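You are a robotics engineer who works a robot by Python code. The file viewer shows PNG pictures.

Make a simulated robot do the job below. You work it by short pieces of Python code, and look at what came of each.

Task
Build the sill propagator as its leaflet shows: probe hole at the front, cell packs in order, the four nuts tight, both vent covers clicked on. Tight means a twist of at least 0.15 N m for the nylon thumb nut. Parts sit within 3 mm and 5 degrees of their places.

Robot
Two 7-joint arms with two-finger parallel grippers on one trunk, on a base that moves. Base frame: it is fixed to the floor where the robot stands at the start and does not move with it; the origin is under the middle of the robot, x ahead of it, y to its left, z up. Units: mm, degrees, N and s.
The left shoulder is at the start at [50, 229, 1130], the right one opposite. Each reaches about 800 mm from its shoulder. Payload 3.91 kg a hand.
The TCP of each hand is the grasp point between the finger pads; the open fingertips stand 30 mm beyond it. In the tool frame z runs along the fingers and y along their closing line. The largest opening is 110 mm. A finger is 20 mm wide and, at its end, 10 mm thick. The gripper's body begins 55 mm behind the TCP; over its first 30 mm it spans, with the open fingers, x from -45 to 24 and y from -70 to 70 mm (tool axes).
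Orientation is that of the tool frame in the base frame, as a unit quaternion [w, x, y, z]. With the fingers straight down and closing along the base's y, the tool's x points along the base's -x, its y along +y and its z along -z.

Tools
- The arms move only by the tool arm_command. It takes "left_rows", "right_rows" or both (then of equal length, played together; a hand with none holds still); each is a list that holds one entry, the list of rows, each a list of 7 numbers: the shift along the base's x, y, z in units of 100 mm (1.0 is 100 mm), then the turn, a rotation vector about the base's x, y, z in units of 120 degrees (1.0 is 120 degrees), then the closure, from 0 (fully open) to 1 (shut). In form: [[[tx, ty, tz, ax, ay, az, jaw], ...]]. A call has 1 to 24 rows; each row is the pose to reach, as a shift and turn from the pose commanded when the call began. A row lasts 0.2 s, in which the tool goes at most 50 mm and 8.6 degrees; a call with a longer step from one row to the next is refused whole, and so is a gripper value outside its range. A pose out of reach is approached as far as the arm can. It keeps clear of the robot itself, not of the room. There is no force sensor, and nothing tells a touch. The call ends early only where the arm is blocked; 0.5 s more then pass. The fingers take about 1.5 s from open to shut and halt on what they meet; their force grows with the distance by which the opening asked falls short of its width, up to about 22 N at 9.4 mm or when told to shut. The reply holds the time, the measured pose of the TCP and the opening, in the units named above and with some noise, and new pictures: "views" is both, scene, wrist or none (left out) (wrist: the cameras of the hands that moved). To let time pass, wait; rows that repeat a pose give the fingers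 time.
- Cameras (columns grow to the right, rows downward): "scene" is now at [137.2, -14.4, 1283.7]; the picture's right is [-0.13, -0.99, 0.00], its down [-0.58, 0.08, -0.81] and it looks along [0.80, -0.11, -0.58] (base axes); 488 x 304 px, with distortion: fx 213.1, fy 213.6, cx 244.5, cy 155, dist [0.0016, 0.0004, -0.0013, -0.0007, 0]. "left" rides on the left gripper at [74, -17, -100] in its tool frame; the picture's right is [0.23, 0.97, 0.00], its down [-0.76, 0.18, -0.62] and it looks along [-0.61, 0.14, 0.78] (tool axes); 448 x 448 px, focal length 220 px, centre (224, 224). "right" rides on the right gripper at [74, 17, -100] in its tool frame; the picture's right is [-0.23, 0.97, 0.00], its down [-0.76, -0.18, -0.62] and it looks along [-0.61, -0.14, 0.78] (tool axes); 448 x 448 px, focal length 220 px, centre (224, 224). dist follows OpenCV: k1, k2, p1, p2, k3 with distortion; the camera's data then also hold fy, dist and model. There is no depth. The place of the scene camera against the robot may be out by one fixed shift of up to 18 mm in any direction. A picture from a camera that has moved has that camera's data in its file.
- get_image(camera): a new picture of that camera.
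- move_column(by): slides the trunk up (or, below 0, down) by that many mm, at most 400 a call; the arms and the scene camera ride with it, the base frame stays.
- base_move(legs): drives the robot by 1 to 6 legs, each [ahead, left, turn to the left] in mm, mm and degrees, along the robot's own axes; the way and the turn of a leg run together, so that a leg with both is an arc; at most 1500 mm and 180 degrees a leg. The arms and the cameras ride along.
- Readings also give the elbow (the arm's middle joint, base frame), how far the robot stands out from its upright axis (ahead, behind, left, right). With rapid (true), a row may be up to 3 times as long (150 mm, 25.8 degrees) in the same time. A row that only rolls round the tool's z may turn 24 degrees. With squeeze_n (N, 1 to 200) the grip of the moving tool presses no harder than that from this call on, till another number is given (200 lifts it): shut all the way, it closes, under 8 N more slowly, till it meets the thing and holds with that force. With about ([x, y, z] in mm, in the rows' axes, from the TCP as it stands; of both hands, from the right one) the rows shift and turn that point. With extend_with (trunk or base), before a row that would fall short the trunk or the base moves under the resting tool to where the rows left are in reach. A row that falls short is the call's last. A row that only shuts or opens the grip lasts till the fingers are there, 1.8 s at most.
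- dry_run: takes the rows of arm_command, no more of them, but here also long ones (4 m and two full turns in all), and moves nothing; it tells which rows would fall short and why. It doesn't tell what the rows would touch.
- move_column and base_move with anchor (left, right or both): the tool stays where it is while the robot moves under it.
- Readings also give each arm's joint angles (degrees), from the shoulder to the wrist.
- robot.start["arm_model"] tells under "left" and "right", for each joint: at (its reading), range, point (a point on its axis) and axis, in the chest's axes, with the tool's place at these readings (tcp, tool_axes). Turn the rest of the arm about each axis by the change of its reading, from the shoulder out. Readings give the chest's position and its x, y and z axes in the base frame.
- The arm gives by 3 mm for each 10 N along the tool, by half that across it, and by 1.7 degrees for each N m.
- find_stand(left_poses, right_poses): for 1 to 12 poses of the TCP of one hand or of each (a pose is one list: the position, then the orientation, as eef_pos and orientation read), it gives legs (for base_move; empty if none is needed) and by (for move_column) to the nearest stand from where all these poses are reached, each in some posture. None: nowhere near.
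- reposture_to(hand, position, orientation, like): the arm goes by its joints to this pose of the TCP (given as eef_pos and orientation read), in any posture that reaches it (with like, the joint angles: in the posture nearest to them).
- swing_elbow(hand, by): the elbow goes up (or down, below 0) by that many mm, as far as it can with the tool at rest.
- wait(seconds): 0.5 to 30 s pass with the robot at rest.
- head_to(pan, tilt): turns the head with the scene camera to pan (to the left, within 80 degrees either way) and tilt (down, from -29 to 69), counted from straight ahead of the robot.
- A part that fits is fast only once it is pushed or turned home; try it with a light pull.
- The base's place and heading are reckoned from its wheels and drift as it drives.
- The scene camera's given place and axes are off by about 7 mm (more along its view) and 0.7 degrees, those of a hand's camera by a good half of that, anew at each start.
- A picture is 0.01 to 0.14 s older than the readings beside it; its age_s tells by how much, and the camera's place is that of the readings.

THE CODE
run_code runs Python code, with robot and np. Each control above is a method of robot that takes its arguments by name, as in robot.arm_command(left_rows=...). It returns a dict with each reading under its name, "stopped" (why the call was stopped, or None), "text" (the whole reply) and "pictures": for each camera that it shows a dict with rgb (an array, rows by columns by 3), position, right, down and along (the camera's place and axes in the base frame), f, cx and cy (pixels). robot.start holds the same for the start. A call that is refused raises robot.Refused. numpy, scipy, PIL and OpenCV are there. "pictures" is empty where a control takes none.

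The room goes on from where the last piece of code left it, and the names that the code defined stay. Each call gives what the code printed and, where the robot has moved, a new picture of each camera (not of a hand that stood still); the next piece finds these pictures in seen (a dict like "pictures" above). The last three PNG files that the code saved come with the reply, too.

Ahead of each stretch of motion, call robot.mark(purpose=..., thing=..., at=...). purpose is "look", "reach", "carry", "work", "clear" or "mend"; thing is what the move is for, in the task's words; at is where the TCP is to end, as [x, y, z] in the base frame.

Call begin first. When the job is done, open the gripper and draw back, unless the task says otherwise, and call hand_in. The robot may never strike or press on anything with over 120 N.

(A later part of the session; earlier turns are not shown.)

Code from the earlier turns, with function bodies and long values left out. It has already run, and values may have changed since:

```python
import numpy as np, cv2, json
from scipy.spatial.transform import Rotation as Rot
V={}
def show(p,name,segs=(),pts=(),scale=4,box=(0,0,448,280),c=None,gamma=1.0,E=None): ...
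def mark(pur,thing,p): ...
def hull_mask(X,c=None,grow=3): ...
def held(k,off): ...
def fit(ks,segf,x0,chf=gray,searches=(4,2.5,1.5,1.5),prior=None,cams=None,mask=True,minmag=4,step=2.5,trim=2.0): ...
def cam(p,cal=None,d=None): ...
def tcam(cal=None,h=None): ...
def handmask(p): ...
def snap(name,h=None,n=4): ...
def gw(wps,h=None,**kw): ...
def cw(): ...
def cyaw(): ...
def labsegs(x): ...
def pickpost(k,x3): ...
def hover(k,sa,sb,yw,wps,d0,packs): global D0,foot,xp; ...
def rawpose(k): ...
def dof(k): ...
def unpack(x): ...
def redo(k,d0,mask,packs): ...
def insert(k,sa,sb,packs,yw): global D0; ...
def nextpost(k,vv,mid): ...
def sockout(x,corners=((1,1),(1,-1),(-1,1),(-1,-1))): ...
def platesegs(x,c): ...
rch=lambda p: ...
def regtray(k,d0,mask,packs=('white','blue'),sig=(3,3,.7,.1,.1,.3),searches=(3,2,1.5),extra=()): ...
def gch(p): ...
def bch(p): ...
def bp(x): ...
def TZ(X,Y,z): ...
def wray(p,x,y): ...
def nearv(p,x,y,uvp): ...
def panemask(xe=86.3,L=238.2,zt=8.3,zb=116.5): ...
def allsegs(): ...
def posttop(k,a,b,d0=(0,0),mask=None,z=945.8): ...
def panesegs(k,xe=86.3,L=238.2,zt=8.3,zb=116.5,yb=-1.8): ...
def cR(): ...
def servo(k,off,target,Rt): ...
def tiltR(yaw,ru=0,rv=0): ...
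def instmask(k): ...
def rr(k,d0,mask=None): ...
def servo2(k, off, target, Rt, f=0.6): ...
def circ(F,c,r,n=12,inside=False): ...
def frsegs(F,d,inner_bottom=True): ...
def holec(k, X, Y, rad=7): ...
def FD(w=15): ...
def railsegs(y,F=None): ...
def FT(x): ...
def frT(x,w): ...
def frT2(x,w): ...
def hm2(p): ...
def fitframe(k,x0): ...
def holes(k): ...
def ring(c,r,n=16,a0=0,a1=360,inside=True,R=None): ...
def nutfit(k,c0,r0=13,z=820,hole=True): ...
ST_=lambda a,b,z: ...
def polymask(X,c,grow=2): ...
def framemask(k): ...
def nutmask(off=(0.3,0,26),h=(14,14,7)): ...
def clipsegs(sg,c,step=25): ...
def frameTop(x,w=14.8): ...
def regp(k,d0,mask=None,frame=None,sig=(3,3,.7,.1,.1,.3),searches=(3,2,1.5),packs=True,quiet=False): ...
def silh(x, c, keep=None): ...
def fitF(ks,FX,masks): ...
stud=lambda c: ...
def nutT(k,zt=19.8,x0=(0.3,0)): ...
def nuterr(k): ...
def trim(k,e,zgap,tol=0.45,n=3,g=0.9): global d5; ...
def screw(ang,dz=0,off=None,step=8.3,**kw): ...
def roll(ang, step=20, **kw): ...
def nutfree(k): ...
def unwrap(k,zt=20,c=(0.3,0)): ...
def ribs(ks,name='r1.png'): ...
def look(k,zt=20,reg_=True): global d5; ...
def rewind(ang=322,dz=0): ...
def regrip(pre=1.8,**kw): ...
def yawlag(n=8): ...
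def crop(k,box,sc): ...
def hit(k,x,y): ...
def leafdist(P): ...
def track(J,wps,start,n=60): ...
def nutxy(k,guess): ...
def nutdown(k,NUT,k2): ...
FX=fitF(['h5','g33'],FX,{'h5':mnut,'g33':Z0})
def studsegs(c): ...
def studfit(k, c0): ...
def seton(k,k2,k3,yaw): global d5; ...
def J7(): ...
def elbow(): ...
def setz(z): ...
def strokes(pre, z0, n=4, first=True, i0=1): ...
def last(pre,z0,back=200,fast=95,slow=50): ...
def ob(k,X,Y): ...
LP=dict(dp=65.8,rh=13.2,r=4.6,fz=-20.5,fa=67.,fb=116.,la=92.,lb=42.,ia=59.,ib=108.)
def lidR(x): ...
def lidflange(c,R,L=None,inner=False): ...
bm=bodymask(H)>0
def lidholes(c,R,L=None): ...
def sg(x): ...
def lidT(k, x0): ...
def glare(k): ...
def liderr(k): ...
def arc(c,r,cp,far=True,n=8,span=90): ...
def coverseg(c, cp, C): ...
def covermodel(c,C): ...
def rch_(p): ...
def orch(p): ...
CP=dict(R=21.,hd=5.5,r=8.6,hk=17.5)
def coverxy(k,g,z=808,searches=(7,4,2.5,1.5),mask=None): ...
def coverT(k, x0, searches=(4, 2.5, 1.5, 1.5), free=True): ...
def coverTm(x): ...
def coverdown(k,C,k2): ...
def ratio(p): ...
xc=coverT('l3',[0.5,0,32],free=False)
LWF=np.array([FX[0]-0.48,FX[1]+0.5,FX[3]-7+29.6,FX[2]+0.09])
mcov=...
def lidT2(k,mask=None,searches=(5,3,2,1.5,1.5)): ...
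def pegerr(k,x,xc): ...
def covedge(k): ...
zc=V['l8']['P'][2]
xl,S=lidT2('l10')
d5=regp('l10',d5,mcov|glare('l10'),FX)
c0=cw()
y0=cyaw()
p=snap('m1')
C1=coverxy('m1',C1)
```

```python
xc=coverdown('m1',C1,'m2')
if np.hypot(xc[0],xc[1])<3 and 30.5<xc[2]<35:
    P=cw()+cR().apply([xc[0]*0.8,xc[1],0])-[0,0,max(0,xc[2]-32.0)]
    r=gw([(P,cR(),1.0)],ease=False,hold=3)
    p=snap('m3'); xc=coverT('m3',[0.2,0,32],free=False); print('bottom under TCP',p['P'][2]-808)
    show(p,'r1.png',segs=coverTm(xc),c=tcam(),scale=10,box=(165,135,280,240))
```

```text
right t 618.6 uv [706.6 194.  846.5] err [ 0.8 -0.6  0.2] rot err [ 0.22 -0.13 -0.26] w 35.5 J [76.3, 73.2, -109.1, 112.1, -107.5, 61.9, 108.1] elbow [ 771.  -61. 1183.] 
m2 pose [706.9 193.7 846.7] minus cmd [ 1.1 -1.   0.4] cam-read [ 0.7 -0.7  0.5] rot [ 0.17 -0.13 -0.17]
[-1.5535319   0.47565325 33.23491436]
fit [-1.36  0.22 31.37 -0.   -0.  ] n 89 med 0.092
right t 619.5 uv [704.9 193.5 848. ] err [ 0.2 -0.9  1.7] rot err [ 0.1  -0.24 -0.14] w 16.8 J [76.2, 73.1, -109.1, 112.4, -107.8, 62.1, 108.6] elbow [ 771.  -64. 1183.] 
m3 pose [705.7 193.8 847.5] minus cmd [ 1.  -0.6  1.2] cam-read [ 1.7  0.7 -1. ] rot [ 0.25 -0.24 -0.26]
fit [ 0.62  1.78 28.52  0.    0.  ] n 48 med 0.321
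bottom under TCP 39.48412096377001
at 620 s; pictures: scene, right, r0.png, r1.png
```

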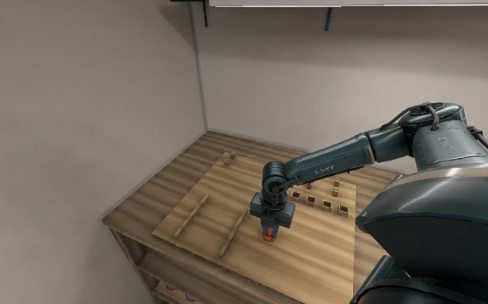

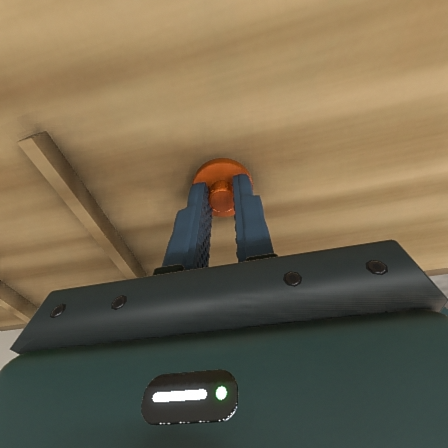

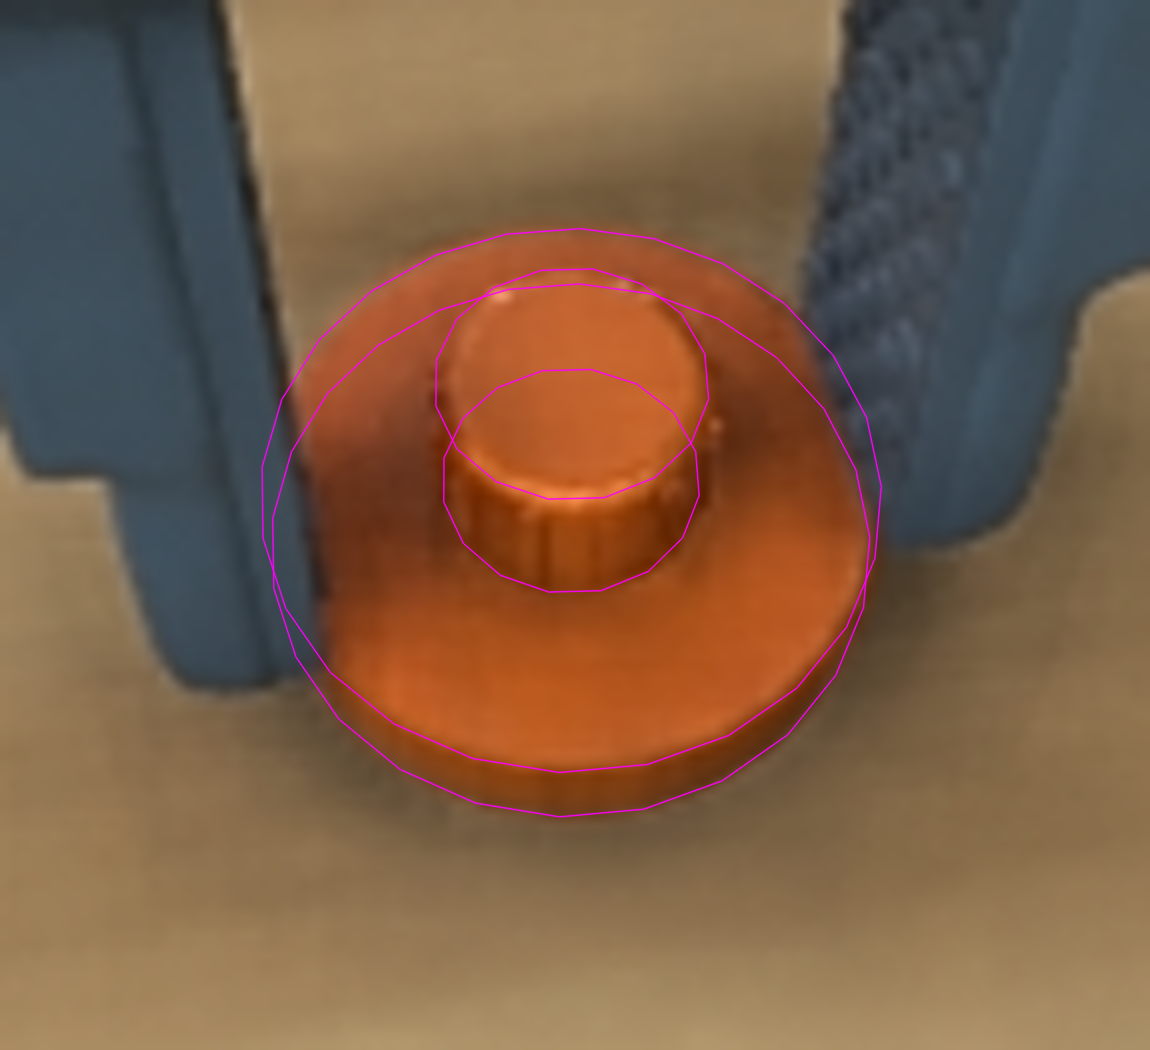

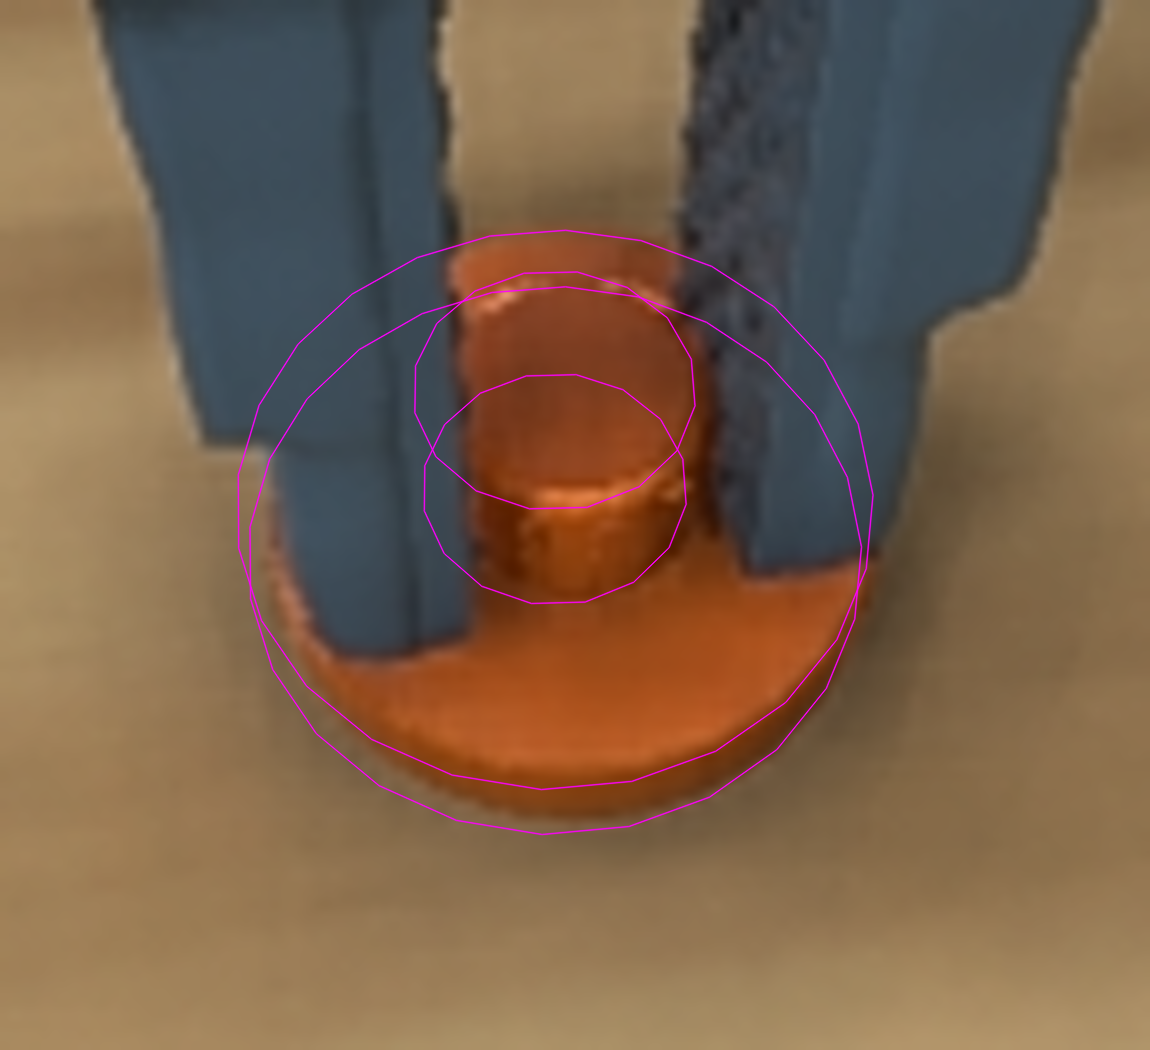

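```python
xc=coverT('m3',[-1.2,0.1,31.6],free=False,searches=(2,1.5,1.5))
show(V['m3'],'r1.png',segs=coverTm(xc),c=tcam(),scale=10,box=(165,135,280,240))
if abs(xc[1])<0.6 and 30.5<xc[2]<33.5:
    LWF[:2]=[FX[0]-0.7,FX[1]+1.0]; PEG={s:LWF[:3]+lidR(LWF).apply([0,s*LP['dp'],0]) for s in(1,-1)}
    c0=cw(); T=PEG[1]
    mark('carry','vent cover',T+[0,0,39])
    r=gw([(c0+[0,0,45],180),(np.array([800,30,1020.]),180.3),(np.array([880,-150,1062.]),180.8),(T+[-2,22,80],180.8),(T+[2.5-xc[0],2,70],180.8)],mm=40)
    mcov=hull_mask(np.array([[xc[0]+22*np.cos(a),22*np.sin(a),z] for a in np.linspace(0,6.28,24) for z in(31,39.5)]),tcam(),grow=2)
    p=snap('m4'); d5=regp('m4',d5,mcov|glare('m4'),FX,searches=(5,3,2,1.5)); dd=d5.copy(); d5=np.zeros(3)
    mo=hull_mask(np.array([PEG[-1]+[22*np.cos(a),22*np.sin(a),z] for a in np.linspace(0,6.28,24) for z in(0,20)]),cam(p),grow=2)
    xl,S=lidT2('m4',mask=mcov|mo); d5=dd; e,tl=pegerr('m4',xl,xc)
    show(p,'r0.png',segs=S+coverTm(xc),c=tcam())
```

```text
fit [-1.03  0.21 31.16  0.    0.  ] n 52 med 0.094
right t 623.5 uv [ 929.  -250.5 1048.3] err [ 0.1 -2.2 -1.7] rot err [-0.34  0.13  0.09] w 16.8 J [92.8, 124.1, -84.8, 71.3, -94.1, 96.7, 9.8] elbow [ 634. -285. 1208.] 
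m4 pose [ 929.3 -251.1 1048.5] minus cmd [ 0.4 -2.8 -1.5] cam-read [ 0.6 -1.2  0.4] rot [-0.1   0.06 -0.02]
regp [-1.57 -1.87  0.91  0.03 -0.14 -0.35] [125, 165, 154, 182, 161] med 0.12 pose [ 927.8 -253.  1049.4] minus cmd [-1.2 -4.6 -0.6] tilt [ 0.08 -0.07]
fit [-2.15 62.99 69.6  -0.31  0.2  -0.05] n 755 med 0.075
cover underside - peg foot: lateral [ 1.47 -2.58] height 31.23 lid tilt against the tool [0.2  0.05 0.  ]
at 624 s; pictures: scene, right, r1.png, r0.png
```

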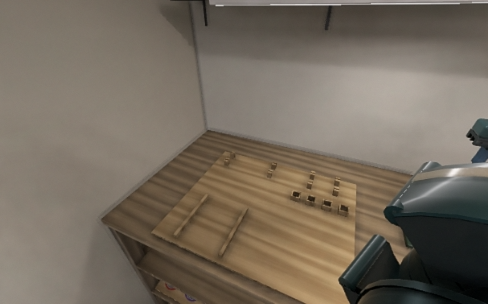

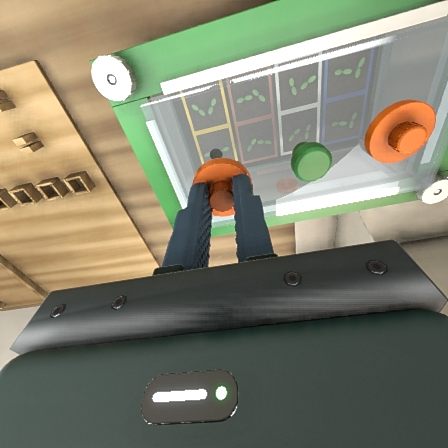

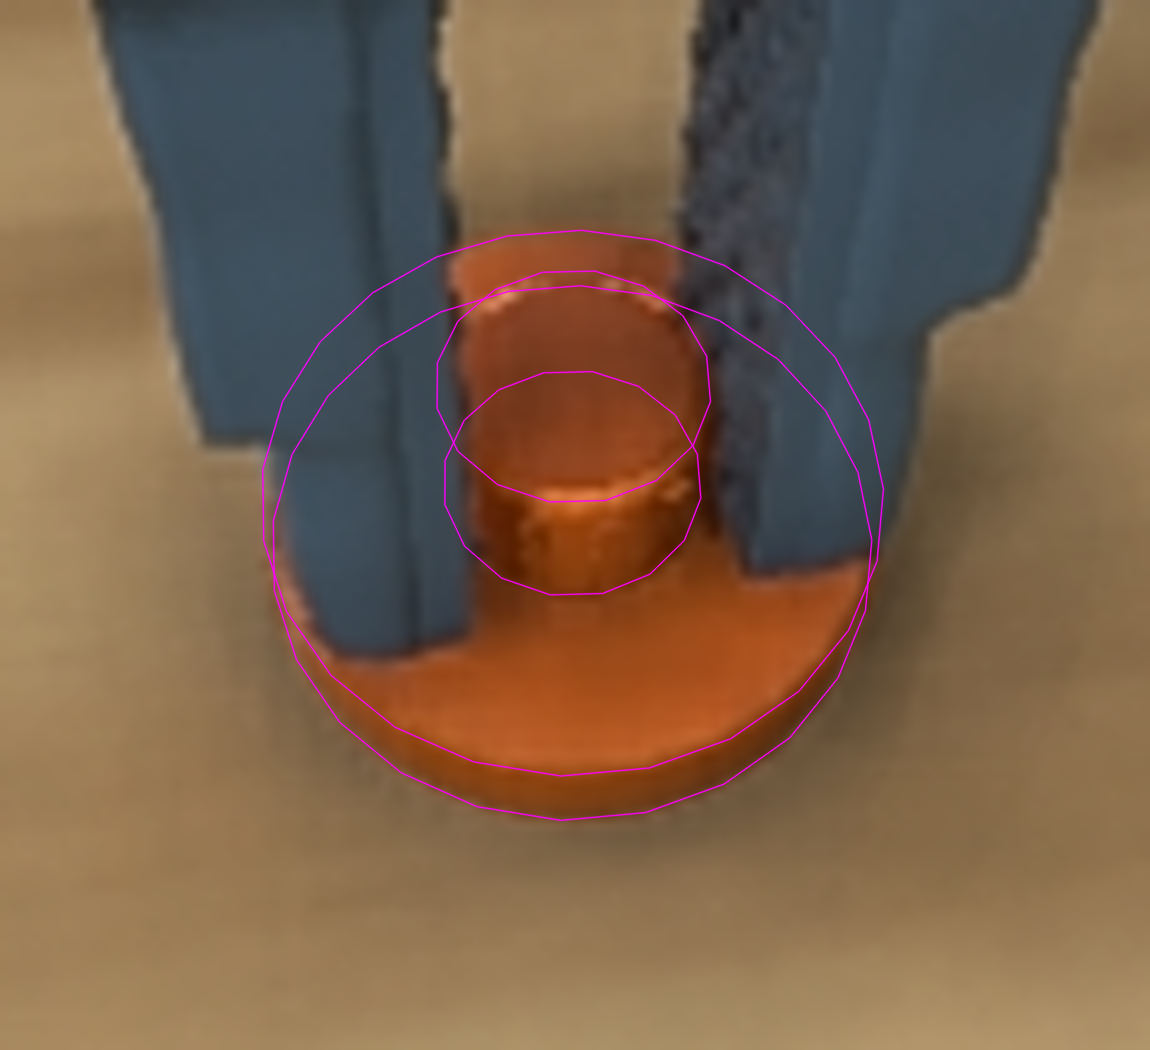

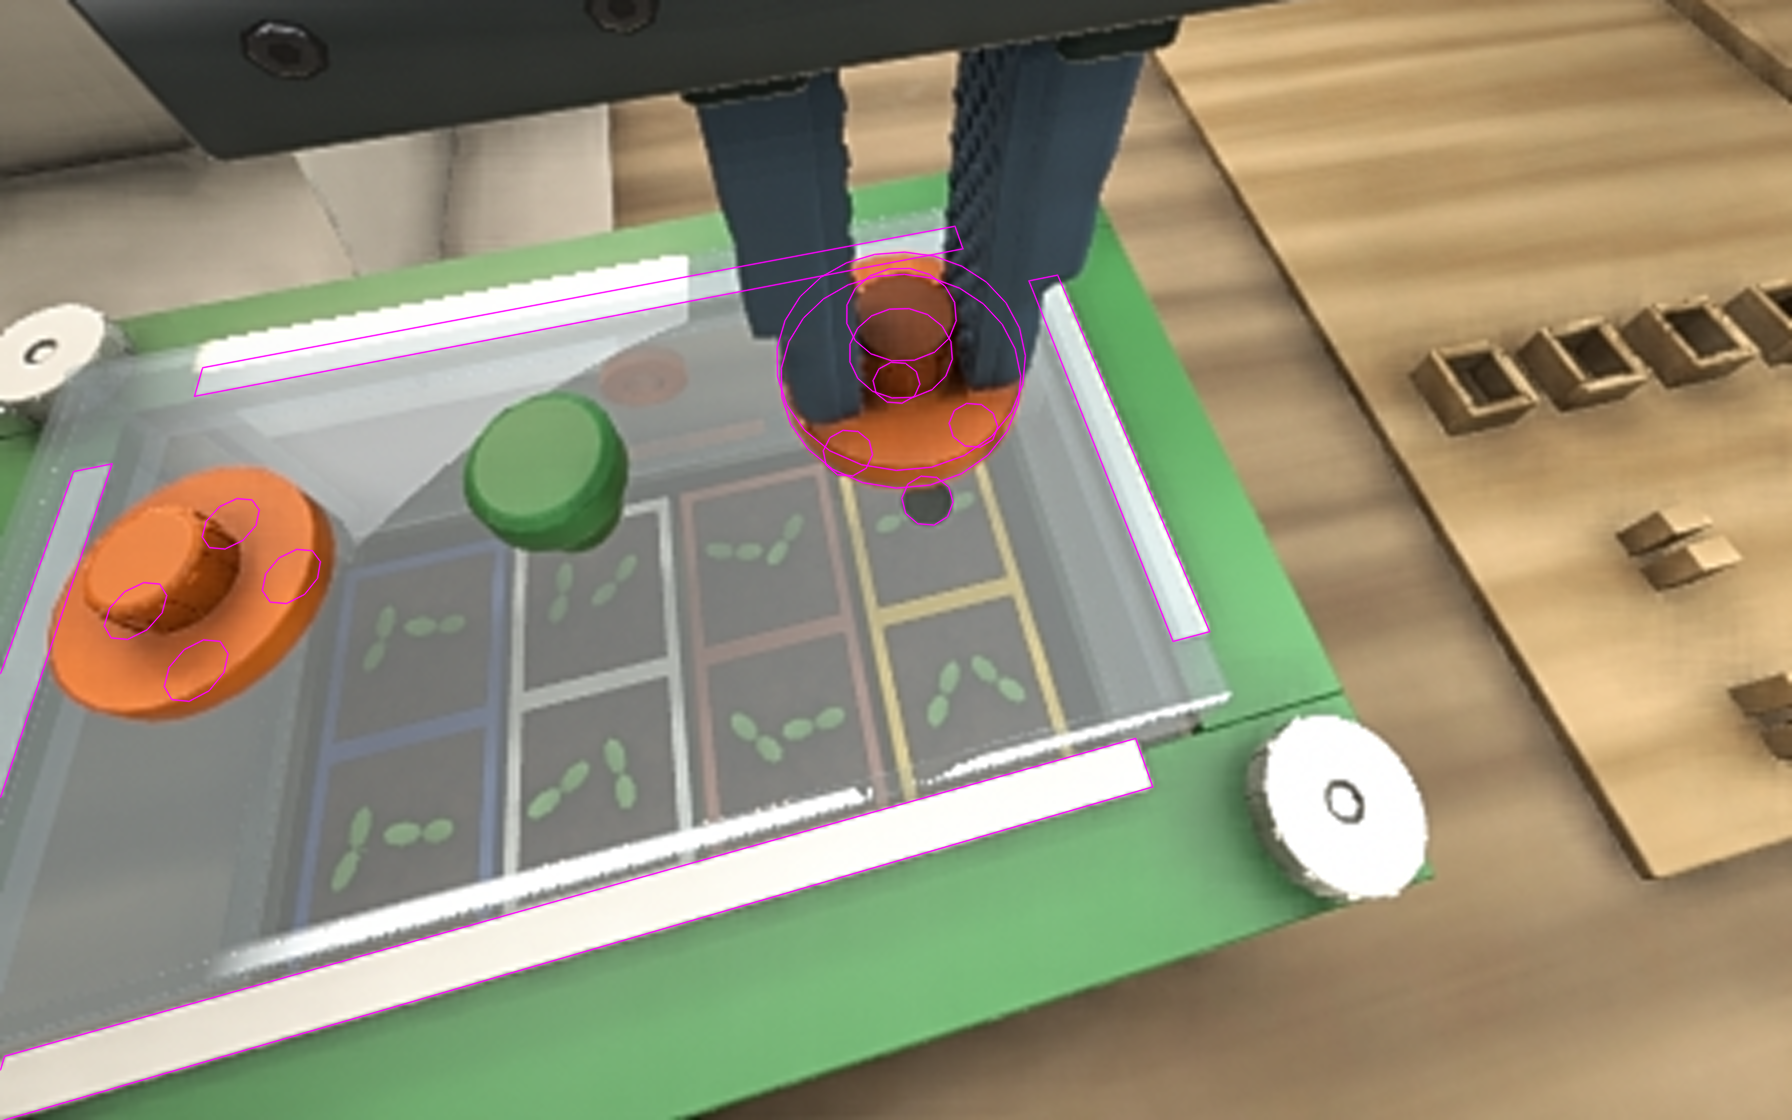

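```python
Rl=lidR(xl)*Rot.from_euler('y',180,degrees=True)
pgs=[xl[:3]+Rl.apply([0,s*LP['dp'],0]) for s in(1,-1)]; pg=max(pgs,key=lambda q:abs(q[1]))
x1=coverT('m4',pg-[0,0,8],free=False,searches=(3,2,1.5)); print('first cover top - peg foot',(x1[:3]-pg).round(2))
xc=np.array([-1.3,0.15,31.7,0,0]); e,tl=pegerr('m4',xl,xc)
def lidT3(k):
    global d5
    p=V[k]; dd=regp(k,d5,mcov|glare(k),FX,searches=(5,3,2,1.5),quiet=True); d5=np.zeros(3)
    mo=hull_mask(np.array([PEG[-1]+[22*np.cos(a),22*np.sin(a),z] for a in np.linspace(0,6.28,24) for z in(0,20)]),cam(p),grow=2)
    x,S=lidT2(k,mask=mcov|mo,searches=(3,2,1.5,1.5)); d5=dd; print('  registered hand',p['P'].round(1)); return x,S
r=gw([(cw()-[e[0],e[1]*0.9,e[2]-9.0],cR())],mm=7,hold=2)
p=snap('m5'); xl,S=lidT3('m5'); e,tl=pegerr('m5',xl,xc)
show(p,'r0.png',segs=S+coverTm(xc),c=tcam())
```

```text
fit [ -1.81 128.52  61.79   0.01  -0.01] n 166 med 0.115
first cover top - peg foot [-0.02  0.05 -8.04]
cover underside - peg foot: lateral [ 1.2  -2.53] height 30.69 lid tilt against the tool [0.2  0.05 0.  ]
right t 625.0 uv [ 928.8 -247.  1027.3] err [ 1.  -0.9 -1. ] rot err [-0.34  0.13 -0.03] w 16.8 J [93.9, 124.6, -88.9, 72.5, -93.6, 93.6, 10.8] elbow [ 631. -290. 1201.] 
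m5 pose [ 928.2 -247.5 1027.6] minus cmd [ 0.4 -1.4 -0.8] cam-read [-1.2 -0.9  0.5] rot [-0.15  0.11 -0.  ]
fit [-0.67 66.14 49.29 -0.36 -0.09 -0.78] n 784 med 0.085
  registered hand [ 926.6 -249.3 1028.6]
cover underside - peg foot: lateral [-0.37  0.49] height 10.7 lid tilt against the tool [-0.1   0.78 -0.  ]
at 625 s; pictures: scene, right, r0.png
```

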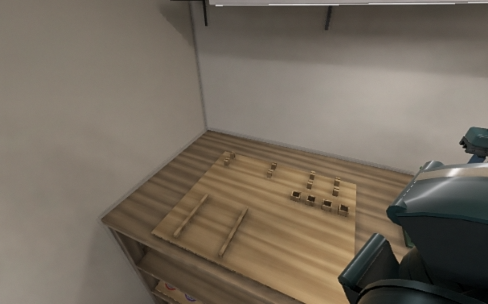

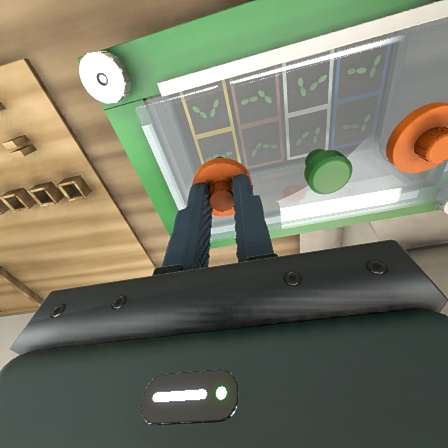

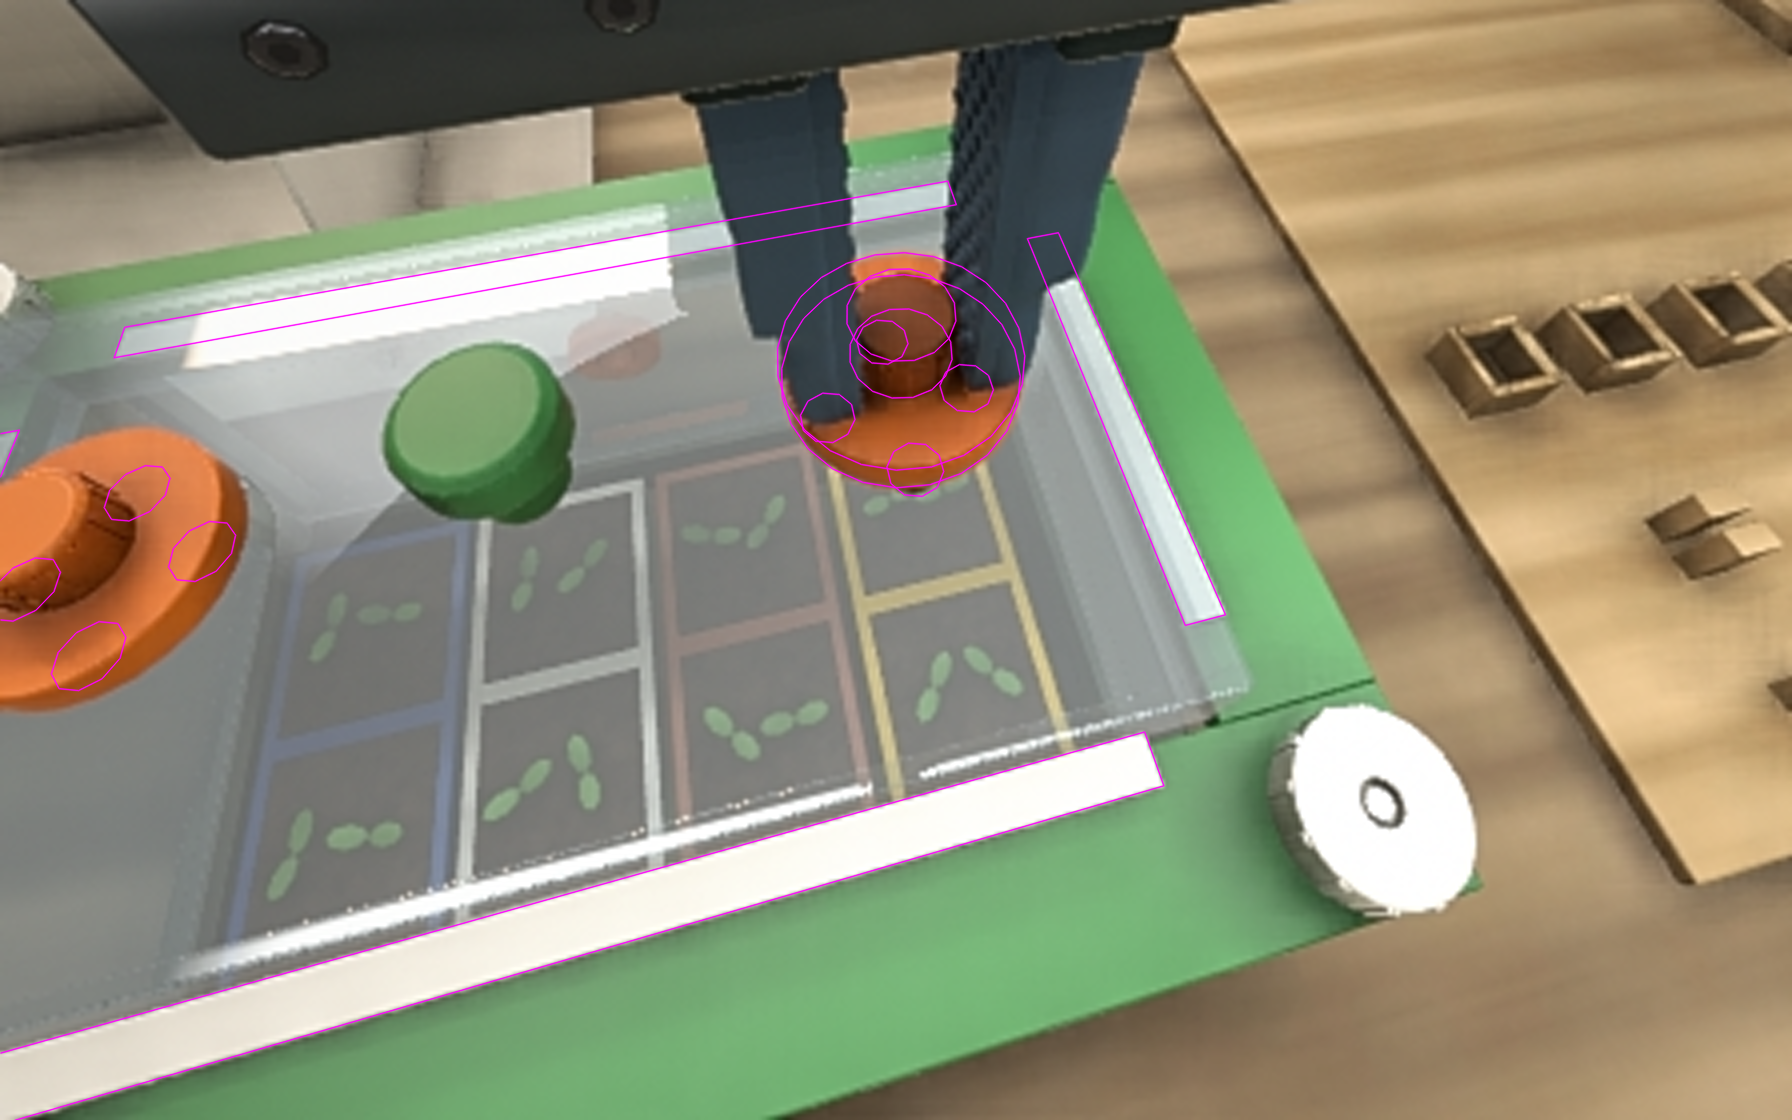

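```python
def lidT4(k):
    global d5
    p=V[k]; d5=regp(k,d5,mcov|glare(k),FX,searches=(5,3,2,1.5),quiet=True)
    t=p['Rw'].inv().apply(LWF[:3]-p['P']); R0=p['Rw'].inv()*lidR(LWF)*Rot.from_euler('z',180,degrees=True)
    if abs(((R0*Rot.from_euler('y',180,degrees=True).inv()).as_rotvec()[2]))>1.5: R0=p['Rw'].inv()*lidR(LWF)
    rv=np.degrees((R0*Rot.from_euler('y',180,degrees=True).inv()).as_rotvec())
    mo=hull_mask(np.array([PEG[-1]+[22*np.cos(a),22*np.sin(a),z] for a in np.linspace(0,6.28,24) for z in(0,20)]),cam(p),grow=2)
    far=hull_mask(np.array([LWF[:3]+[a,b,-20] for a in(-72,-54) for b in(-100,45)]),cam(p),grow=2)
    def sg(x):
        R=lidR(x)*Rot.from_euler('y',180,degrees=True); return lidholes(x[:3],R)+lidflange(x[:3],R,inner=True)
    x,E=fit([k],sg,[t[0],t[1],t[2],rv[2],rv[0],rv[1]],chf=lambda p:p['rgb'][...,2].astype(float),searches=(3,2,1.5,1.5),trim=.3,step=1.2,cams={k:tcam()},mask=handmask(p)|mcov|mo|far,prior=[9,9,.15,9,.01,.01])
    print('  from the registration',t.round(2),rv.round(2),'hand',p['P'].round(1)); return x,sg(x)
for k in('m4','m5'):
    xl,S=lidT4(k); e,tl=pegerr(k,xl,xc); print('  by registration',(held(k,xc[:3]+[0,0,7])-PEG[1]).round(2))
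```

```text
fit [-2.14 62.86 69.56 -0.32  0.07 -0.08] n 651 med 0.075
  from the registration [-1.96 62.75 69.45] [ 0.07 -0.08 -0.38] hand [ 927.8 -253.  1049.4]
cover underside - peg foot: lateral [ 1.19 -2.73] height 30.79 lid tilt against the tool [0.07 0.08 0.  ]
  by registration [ 1.07 -2.84 30.68]
fit [-0.85 66.6  48.77 -0.35  0.05 -0.03] n 652 med 0.084
  from the registration [-0.73 66.5  48.67] [ 0.05 -0.03 -0.39] hand [ 926.6 -249.3 1028.6]
cover underside - peg foot: lateral [-0.07  0.97] height 10.01 lid tilt against the tool [ 0.05  0.03 -0.  ]
  by registration [-0.13  0.87  9.91]
at 625 s; pictures: none, as the robot has not moved
```

```python
r=gw([(cw()-[0.7*e[0],0.75*e[1],e[2]-7.8],cR())],mm=2,hold=1,quiet=True)
p=snap('m6'); xl,S=lidT4('m6'); e,tl=pegerr('m6',xl,xc)
if np.hypot(e[0],e[1])<0.9:
    c0=cw()-[0.6*e[0],0.6*e[1],0]
    mark('work','vent cover',c0-[0,0,e[2]])
    r=gw([(c0-[0,0,1.0],cR()),(c0-[0,0,e[2]+3.6],cR())],mm=2.0,hold=1)
    p=snap('m7'); xl,S=lidT4('m7'); e,tl=pegerr('m7',xl,xc)
show(p,'r0.png',segs=coverTm(xc),c=tcam(),scale=10,box=(165,135,280,240))
```

```text
m6 pose [ 928.7 -248.7 1025.4] minus cmd [ 0.9 -1.9 -0.7] cam-read [-0.5 -0.5  0.2] rot [-0.04  0.12  0.03]
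fit [-1.25 65.41 46.48 -0.33 -0.01 -0.04] n 659 med 0.066
  from the registration [-1.11 65.28 46.47] [-0.01 -0.04 -0.39] hand [ 927.  -250.6 1026.5]
cover underside - peg foot: lateral [ 0.32 -0.22] height 7.79 lid tilt against the tool [-0.01  0.04  0.  ]
right t 627.7 uv [ 927.4 -247.5 1019.4] err [-0.3 -0.8  4.7] rot err [-0.24 -0.1  -0.03] w 16.8 J [94.3, 124.7, -90.7, 72.3, -93.4, 91.9, 10.5] elbow [ 628. -289. 1198.] 
m7 pose [ 927.1 -248.8 1019.3] minus cmd [-0.6 -2.1  4.6] cam-read [-0.6 -2.6 -0.2] rot [-0.06 -0.2   0.02]
fit [-1.1  65.07 40.36 -0.38  0.01 -0.28] n 665 med 0.072
  from the registration [-0.69 65.03 40.31] [ 0.01 -0.28 -0.44] hand [ 926.5 -250.8 1020.3]
cover underside - peg foot: lateral [ 0.23 -0.57] height 1.65 lid tilt against the tool [0.01 0.28 0.  ]
at 628 s; pictures: scene, right, r0.png
```

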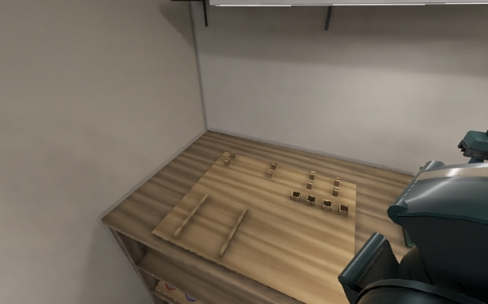

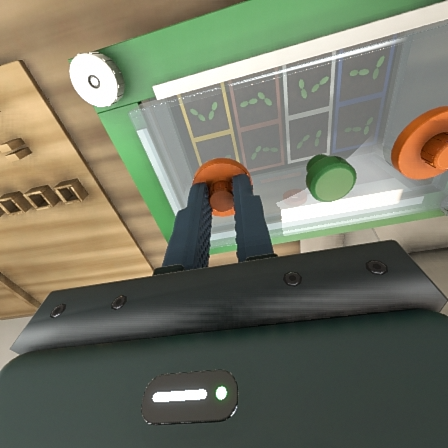

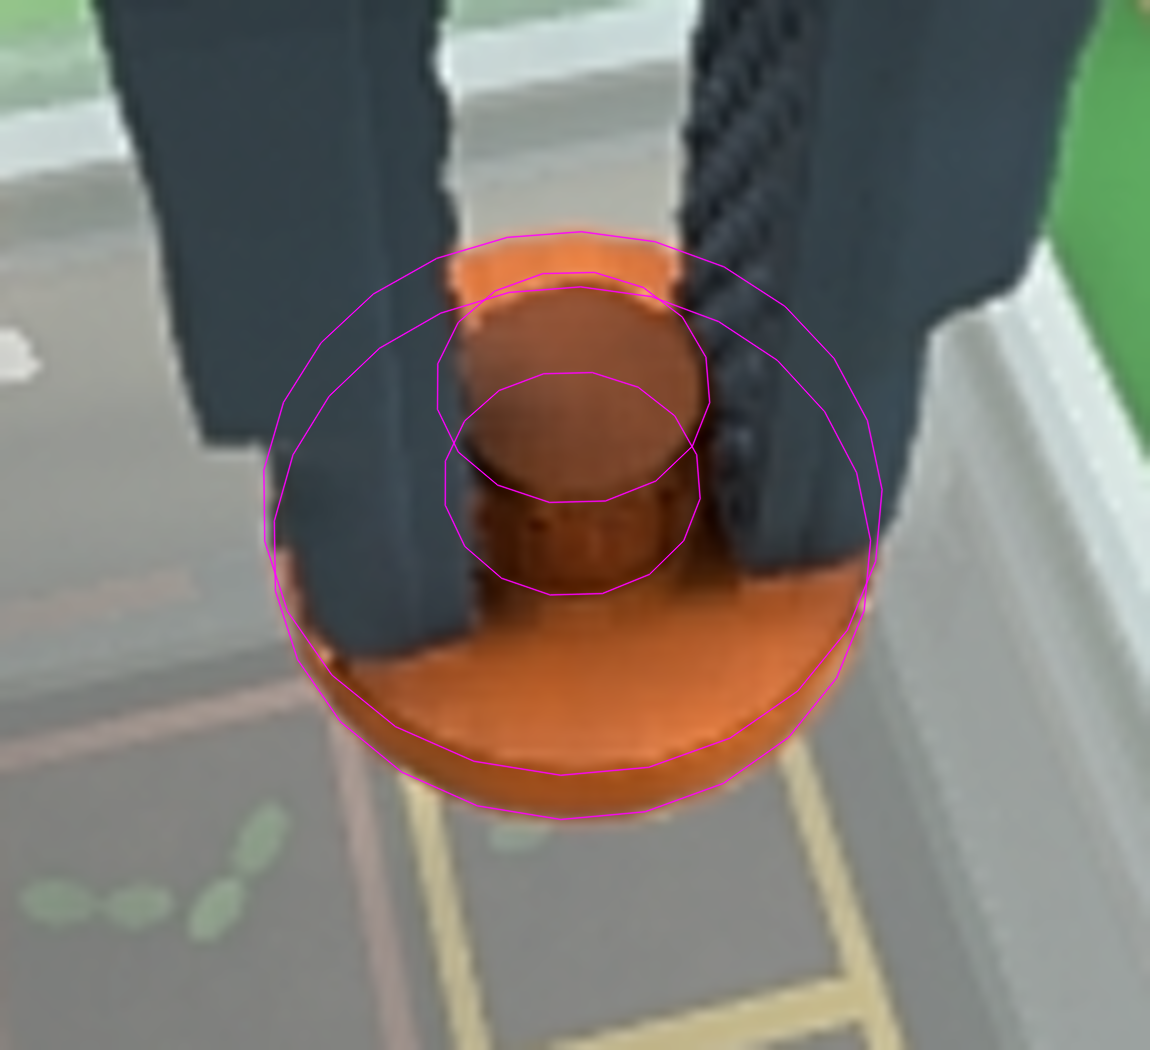

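```python
r=gw([(cw()-[0,0,4.5],cR())],mm=1.5,hold=1)
p=snap('m8'); xl,S=lidT4('m8'); e,tl=pegerr('m8',xl,xc)
zc=V['m8']['P'][2]-d5[2]; c0=cw(); print(zc)
r=gw([(np.array([c0[0],c0[1],zc-1.0]),cR()),(np.array([c0[0],c0[1],zc+3.6]),cR())],mm=3,hold=1)
p=snap('m9'); d5=regp('m9',d5,mcov|glare('m9'),FX)
mo=hull_mask(np.array([PEG[-1]+[22*np.cos(a),22*np.sin(a),z] for a in np.linspace(0,6.28,24) for z in(0,24)]),cam(p),grow=2)
def sg(x):
    R=lidR(x)*Rot.from_euler('y',180,degrees=True); return lidholes(x[:3],R)+lidflange(x[:3],R,inner=True)
x9,E=fit(['m9'],sg,xl,chf=lambda p:p['rgb'][...,2].astype(float),searches=(4,3,2,1.5,1.5),trim=.3,step=1.2,cams={'m9':tcam()},mask=handmask(p)|mcov|mo,prior=[9,9,9,9,1,.02])
e,tl=pegerr('m9',x9,xc); print('hand rose',(V['m9']['P'][2]-V['m8']['P'][2]).round(2))
show(p,'r0.png',segs=sg(x9),c=tcam())
```

```text
right t 629.0 uv [ 927.1 -247.4 1019.3] err [-0.5 -0.8  9.1] rot err [-0.24 -0.22 -0.03] w 16.8 J [94.3, 124.7, -90.8, 72.2, -93.4, 91.7, 10.5] elbow [ 628. -289. 1198.] 
m8 pose [ 927.3 -247.7 1019.3] minus cmd [-0.3 -1.   9.1] cam-read [ 0.4 -0.5 -0. ] rot [-0.2  -0.29 -0.05]
fit [-1.14 65.15 40.37 -0.39  0.11 -0.39] n 665 med 0.076
  from the registration [-0.74 65.18 40.25] [ 0.11 -0.39 -0.43] hand [ 926.4 -250.6 1020.1]
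cover underside - peg foot: lateral [ 0.27 -0.48] height 1.56 lid tilt against the tool [0.1  0.39 0.  ]
1019.2856589919629
right t 630.5 uv [ 928.3 -248.3 1021.8] err [ 0.6 -1.6 -1.1] rot err [-0.11  0.12  0.09] w 16.8 J [94.2, 124.7, -89.4, 72.2, -93.5, 93.2, 10.4] elbow [ 631. -286. 1194.] 
m9 pose [ 928.2 -249.1 1021.7] minus cmd [ 0.6 -2.4 -1.2] cam-read [-0.1 -1.6 -0.2] rot [-0.07  0.16 -0.1 ]
regp [-1.66 -1.76  1.04  0.12 -0.14 -0.29] [126, 167, 186, 204, 165] med 0.14 pose [ 926.6 -250.8 1022.7] minus cmd [-1.1 -4.2 -0.2] tilt [-0.01  0.05]
fit [-1.13 65.1  40.61 -0.34  0.15 -0.39] n 801 med 0.059
cover underside - peg foot: lateral [ 0.21 -0.52] height 1.74 lid tilt against the tool [0.15 0.39 0.  ]
hand rose 2.6
at 631 s; pictures: scene, r0.png
```

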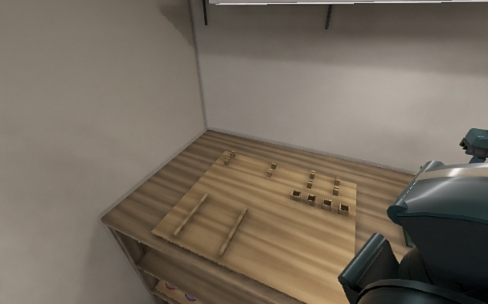

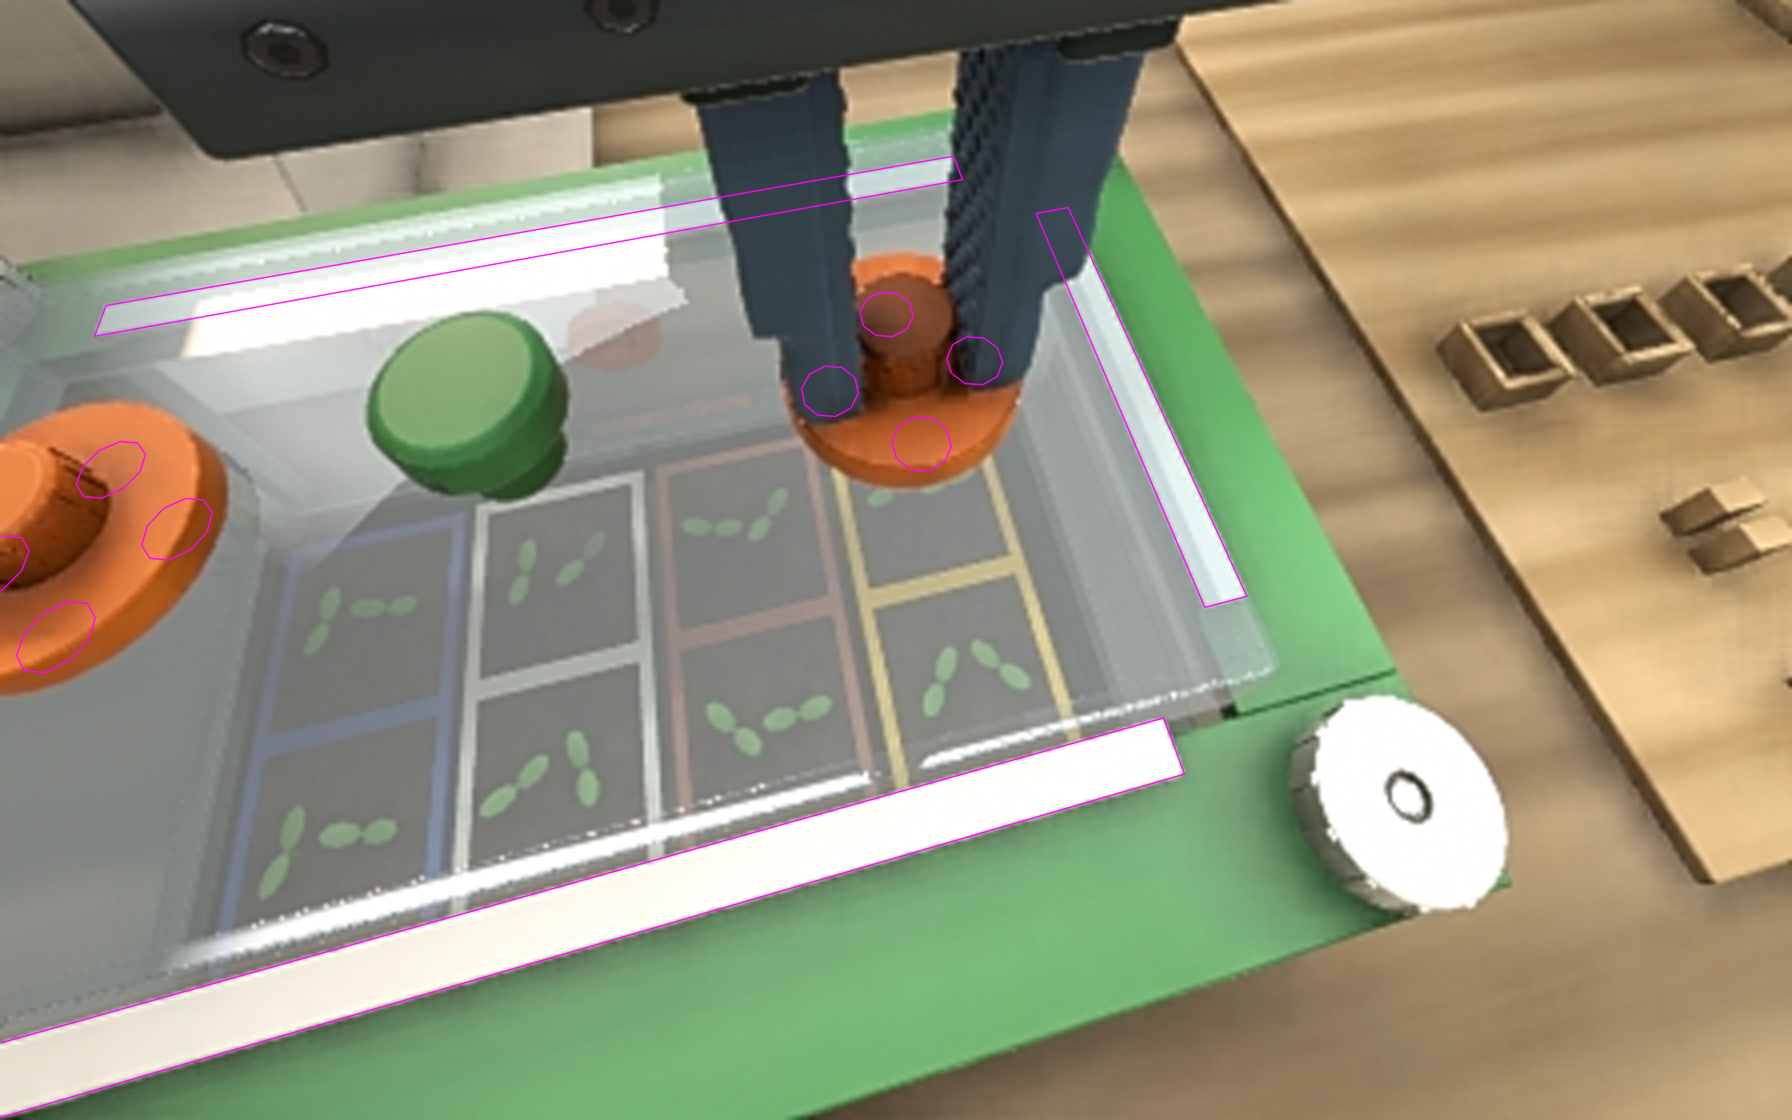

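```python
r=gw([(np.array([c0[0],c0[1],zc-2.5]),cR())],mm=2.5,hold=1)
mark('clear','vent cover',[880,-240,1095])
r=gw([(np.array([c0[0],c0[1],zc+0.3]),cR(),0.68)],ease=False,hold=1,quiet=True)
c0=cw(); y0=cyaw()
r=gw([(c0+[0,0,35],y0,0.68),(np.array([880,-240,1095.]),y0,0.2)],mm=25)
p=snap('n1'); d5=regp('n1',d5,glare('n1'),FX,searches=(5,3,2,1.5))
show(p,'r0.png',segs=frameTop(FX))
```

```text
right t 631.6 uv [ 928.2 -248.2 1018.1] err [ 0.6 -1.5  1.3] rot err [-0.24 -0.1  -0.03] w 16.8 J [94.3, 124.9, -90.1, 72.6, -93.6, 92.5, 10.7] elbow [ 630. -288. 1199.] 
right t 634.0 uv [ 879.  -241.4 1093.9] err [-1.  -1.4 -1.1] rot err [0.24 0.1  0.09] w 87.9 J [86.4, 132.8, -77.4, 85.4, -88.1, 100.1, 16.0] elbow [ 593. -307. 1228.] 
n1 pose [ 879.6 -241.5 1093.8] minus cmd [-0.4 -1.5 -1.2] cam-read [ 1.2 -0.1 -0.3] rot [ 0.21 -0.02 -0.04]
regp [-1.03 -1.82  0.3   0.04 -0.17 -0.33] [110, 152, 111, 110, 129] med 0.14 pose [ 878.6 -243.3 1094.1] minus cmd [-1.4 -3.3 -0.9] tilt [0.19 0.25]
at 634 s; pictures: scene, right, r0.png
```

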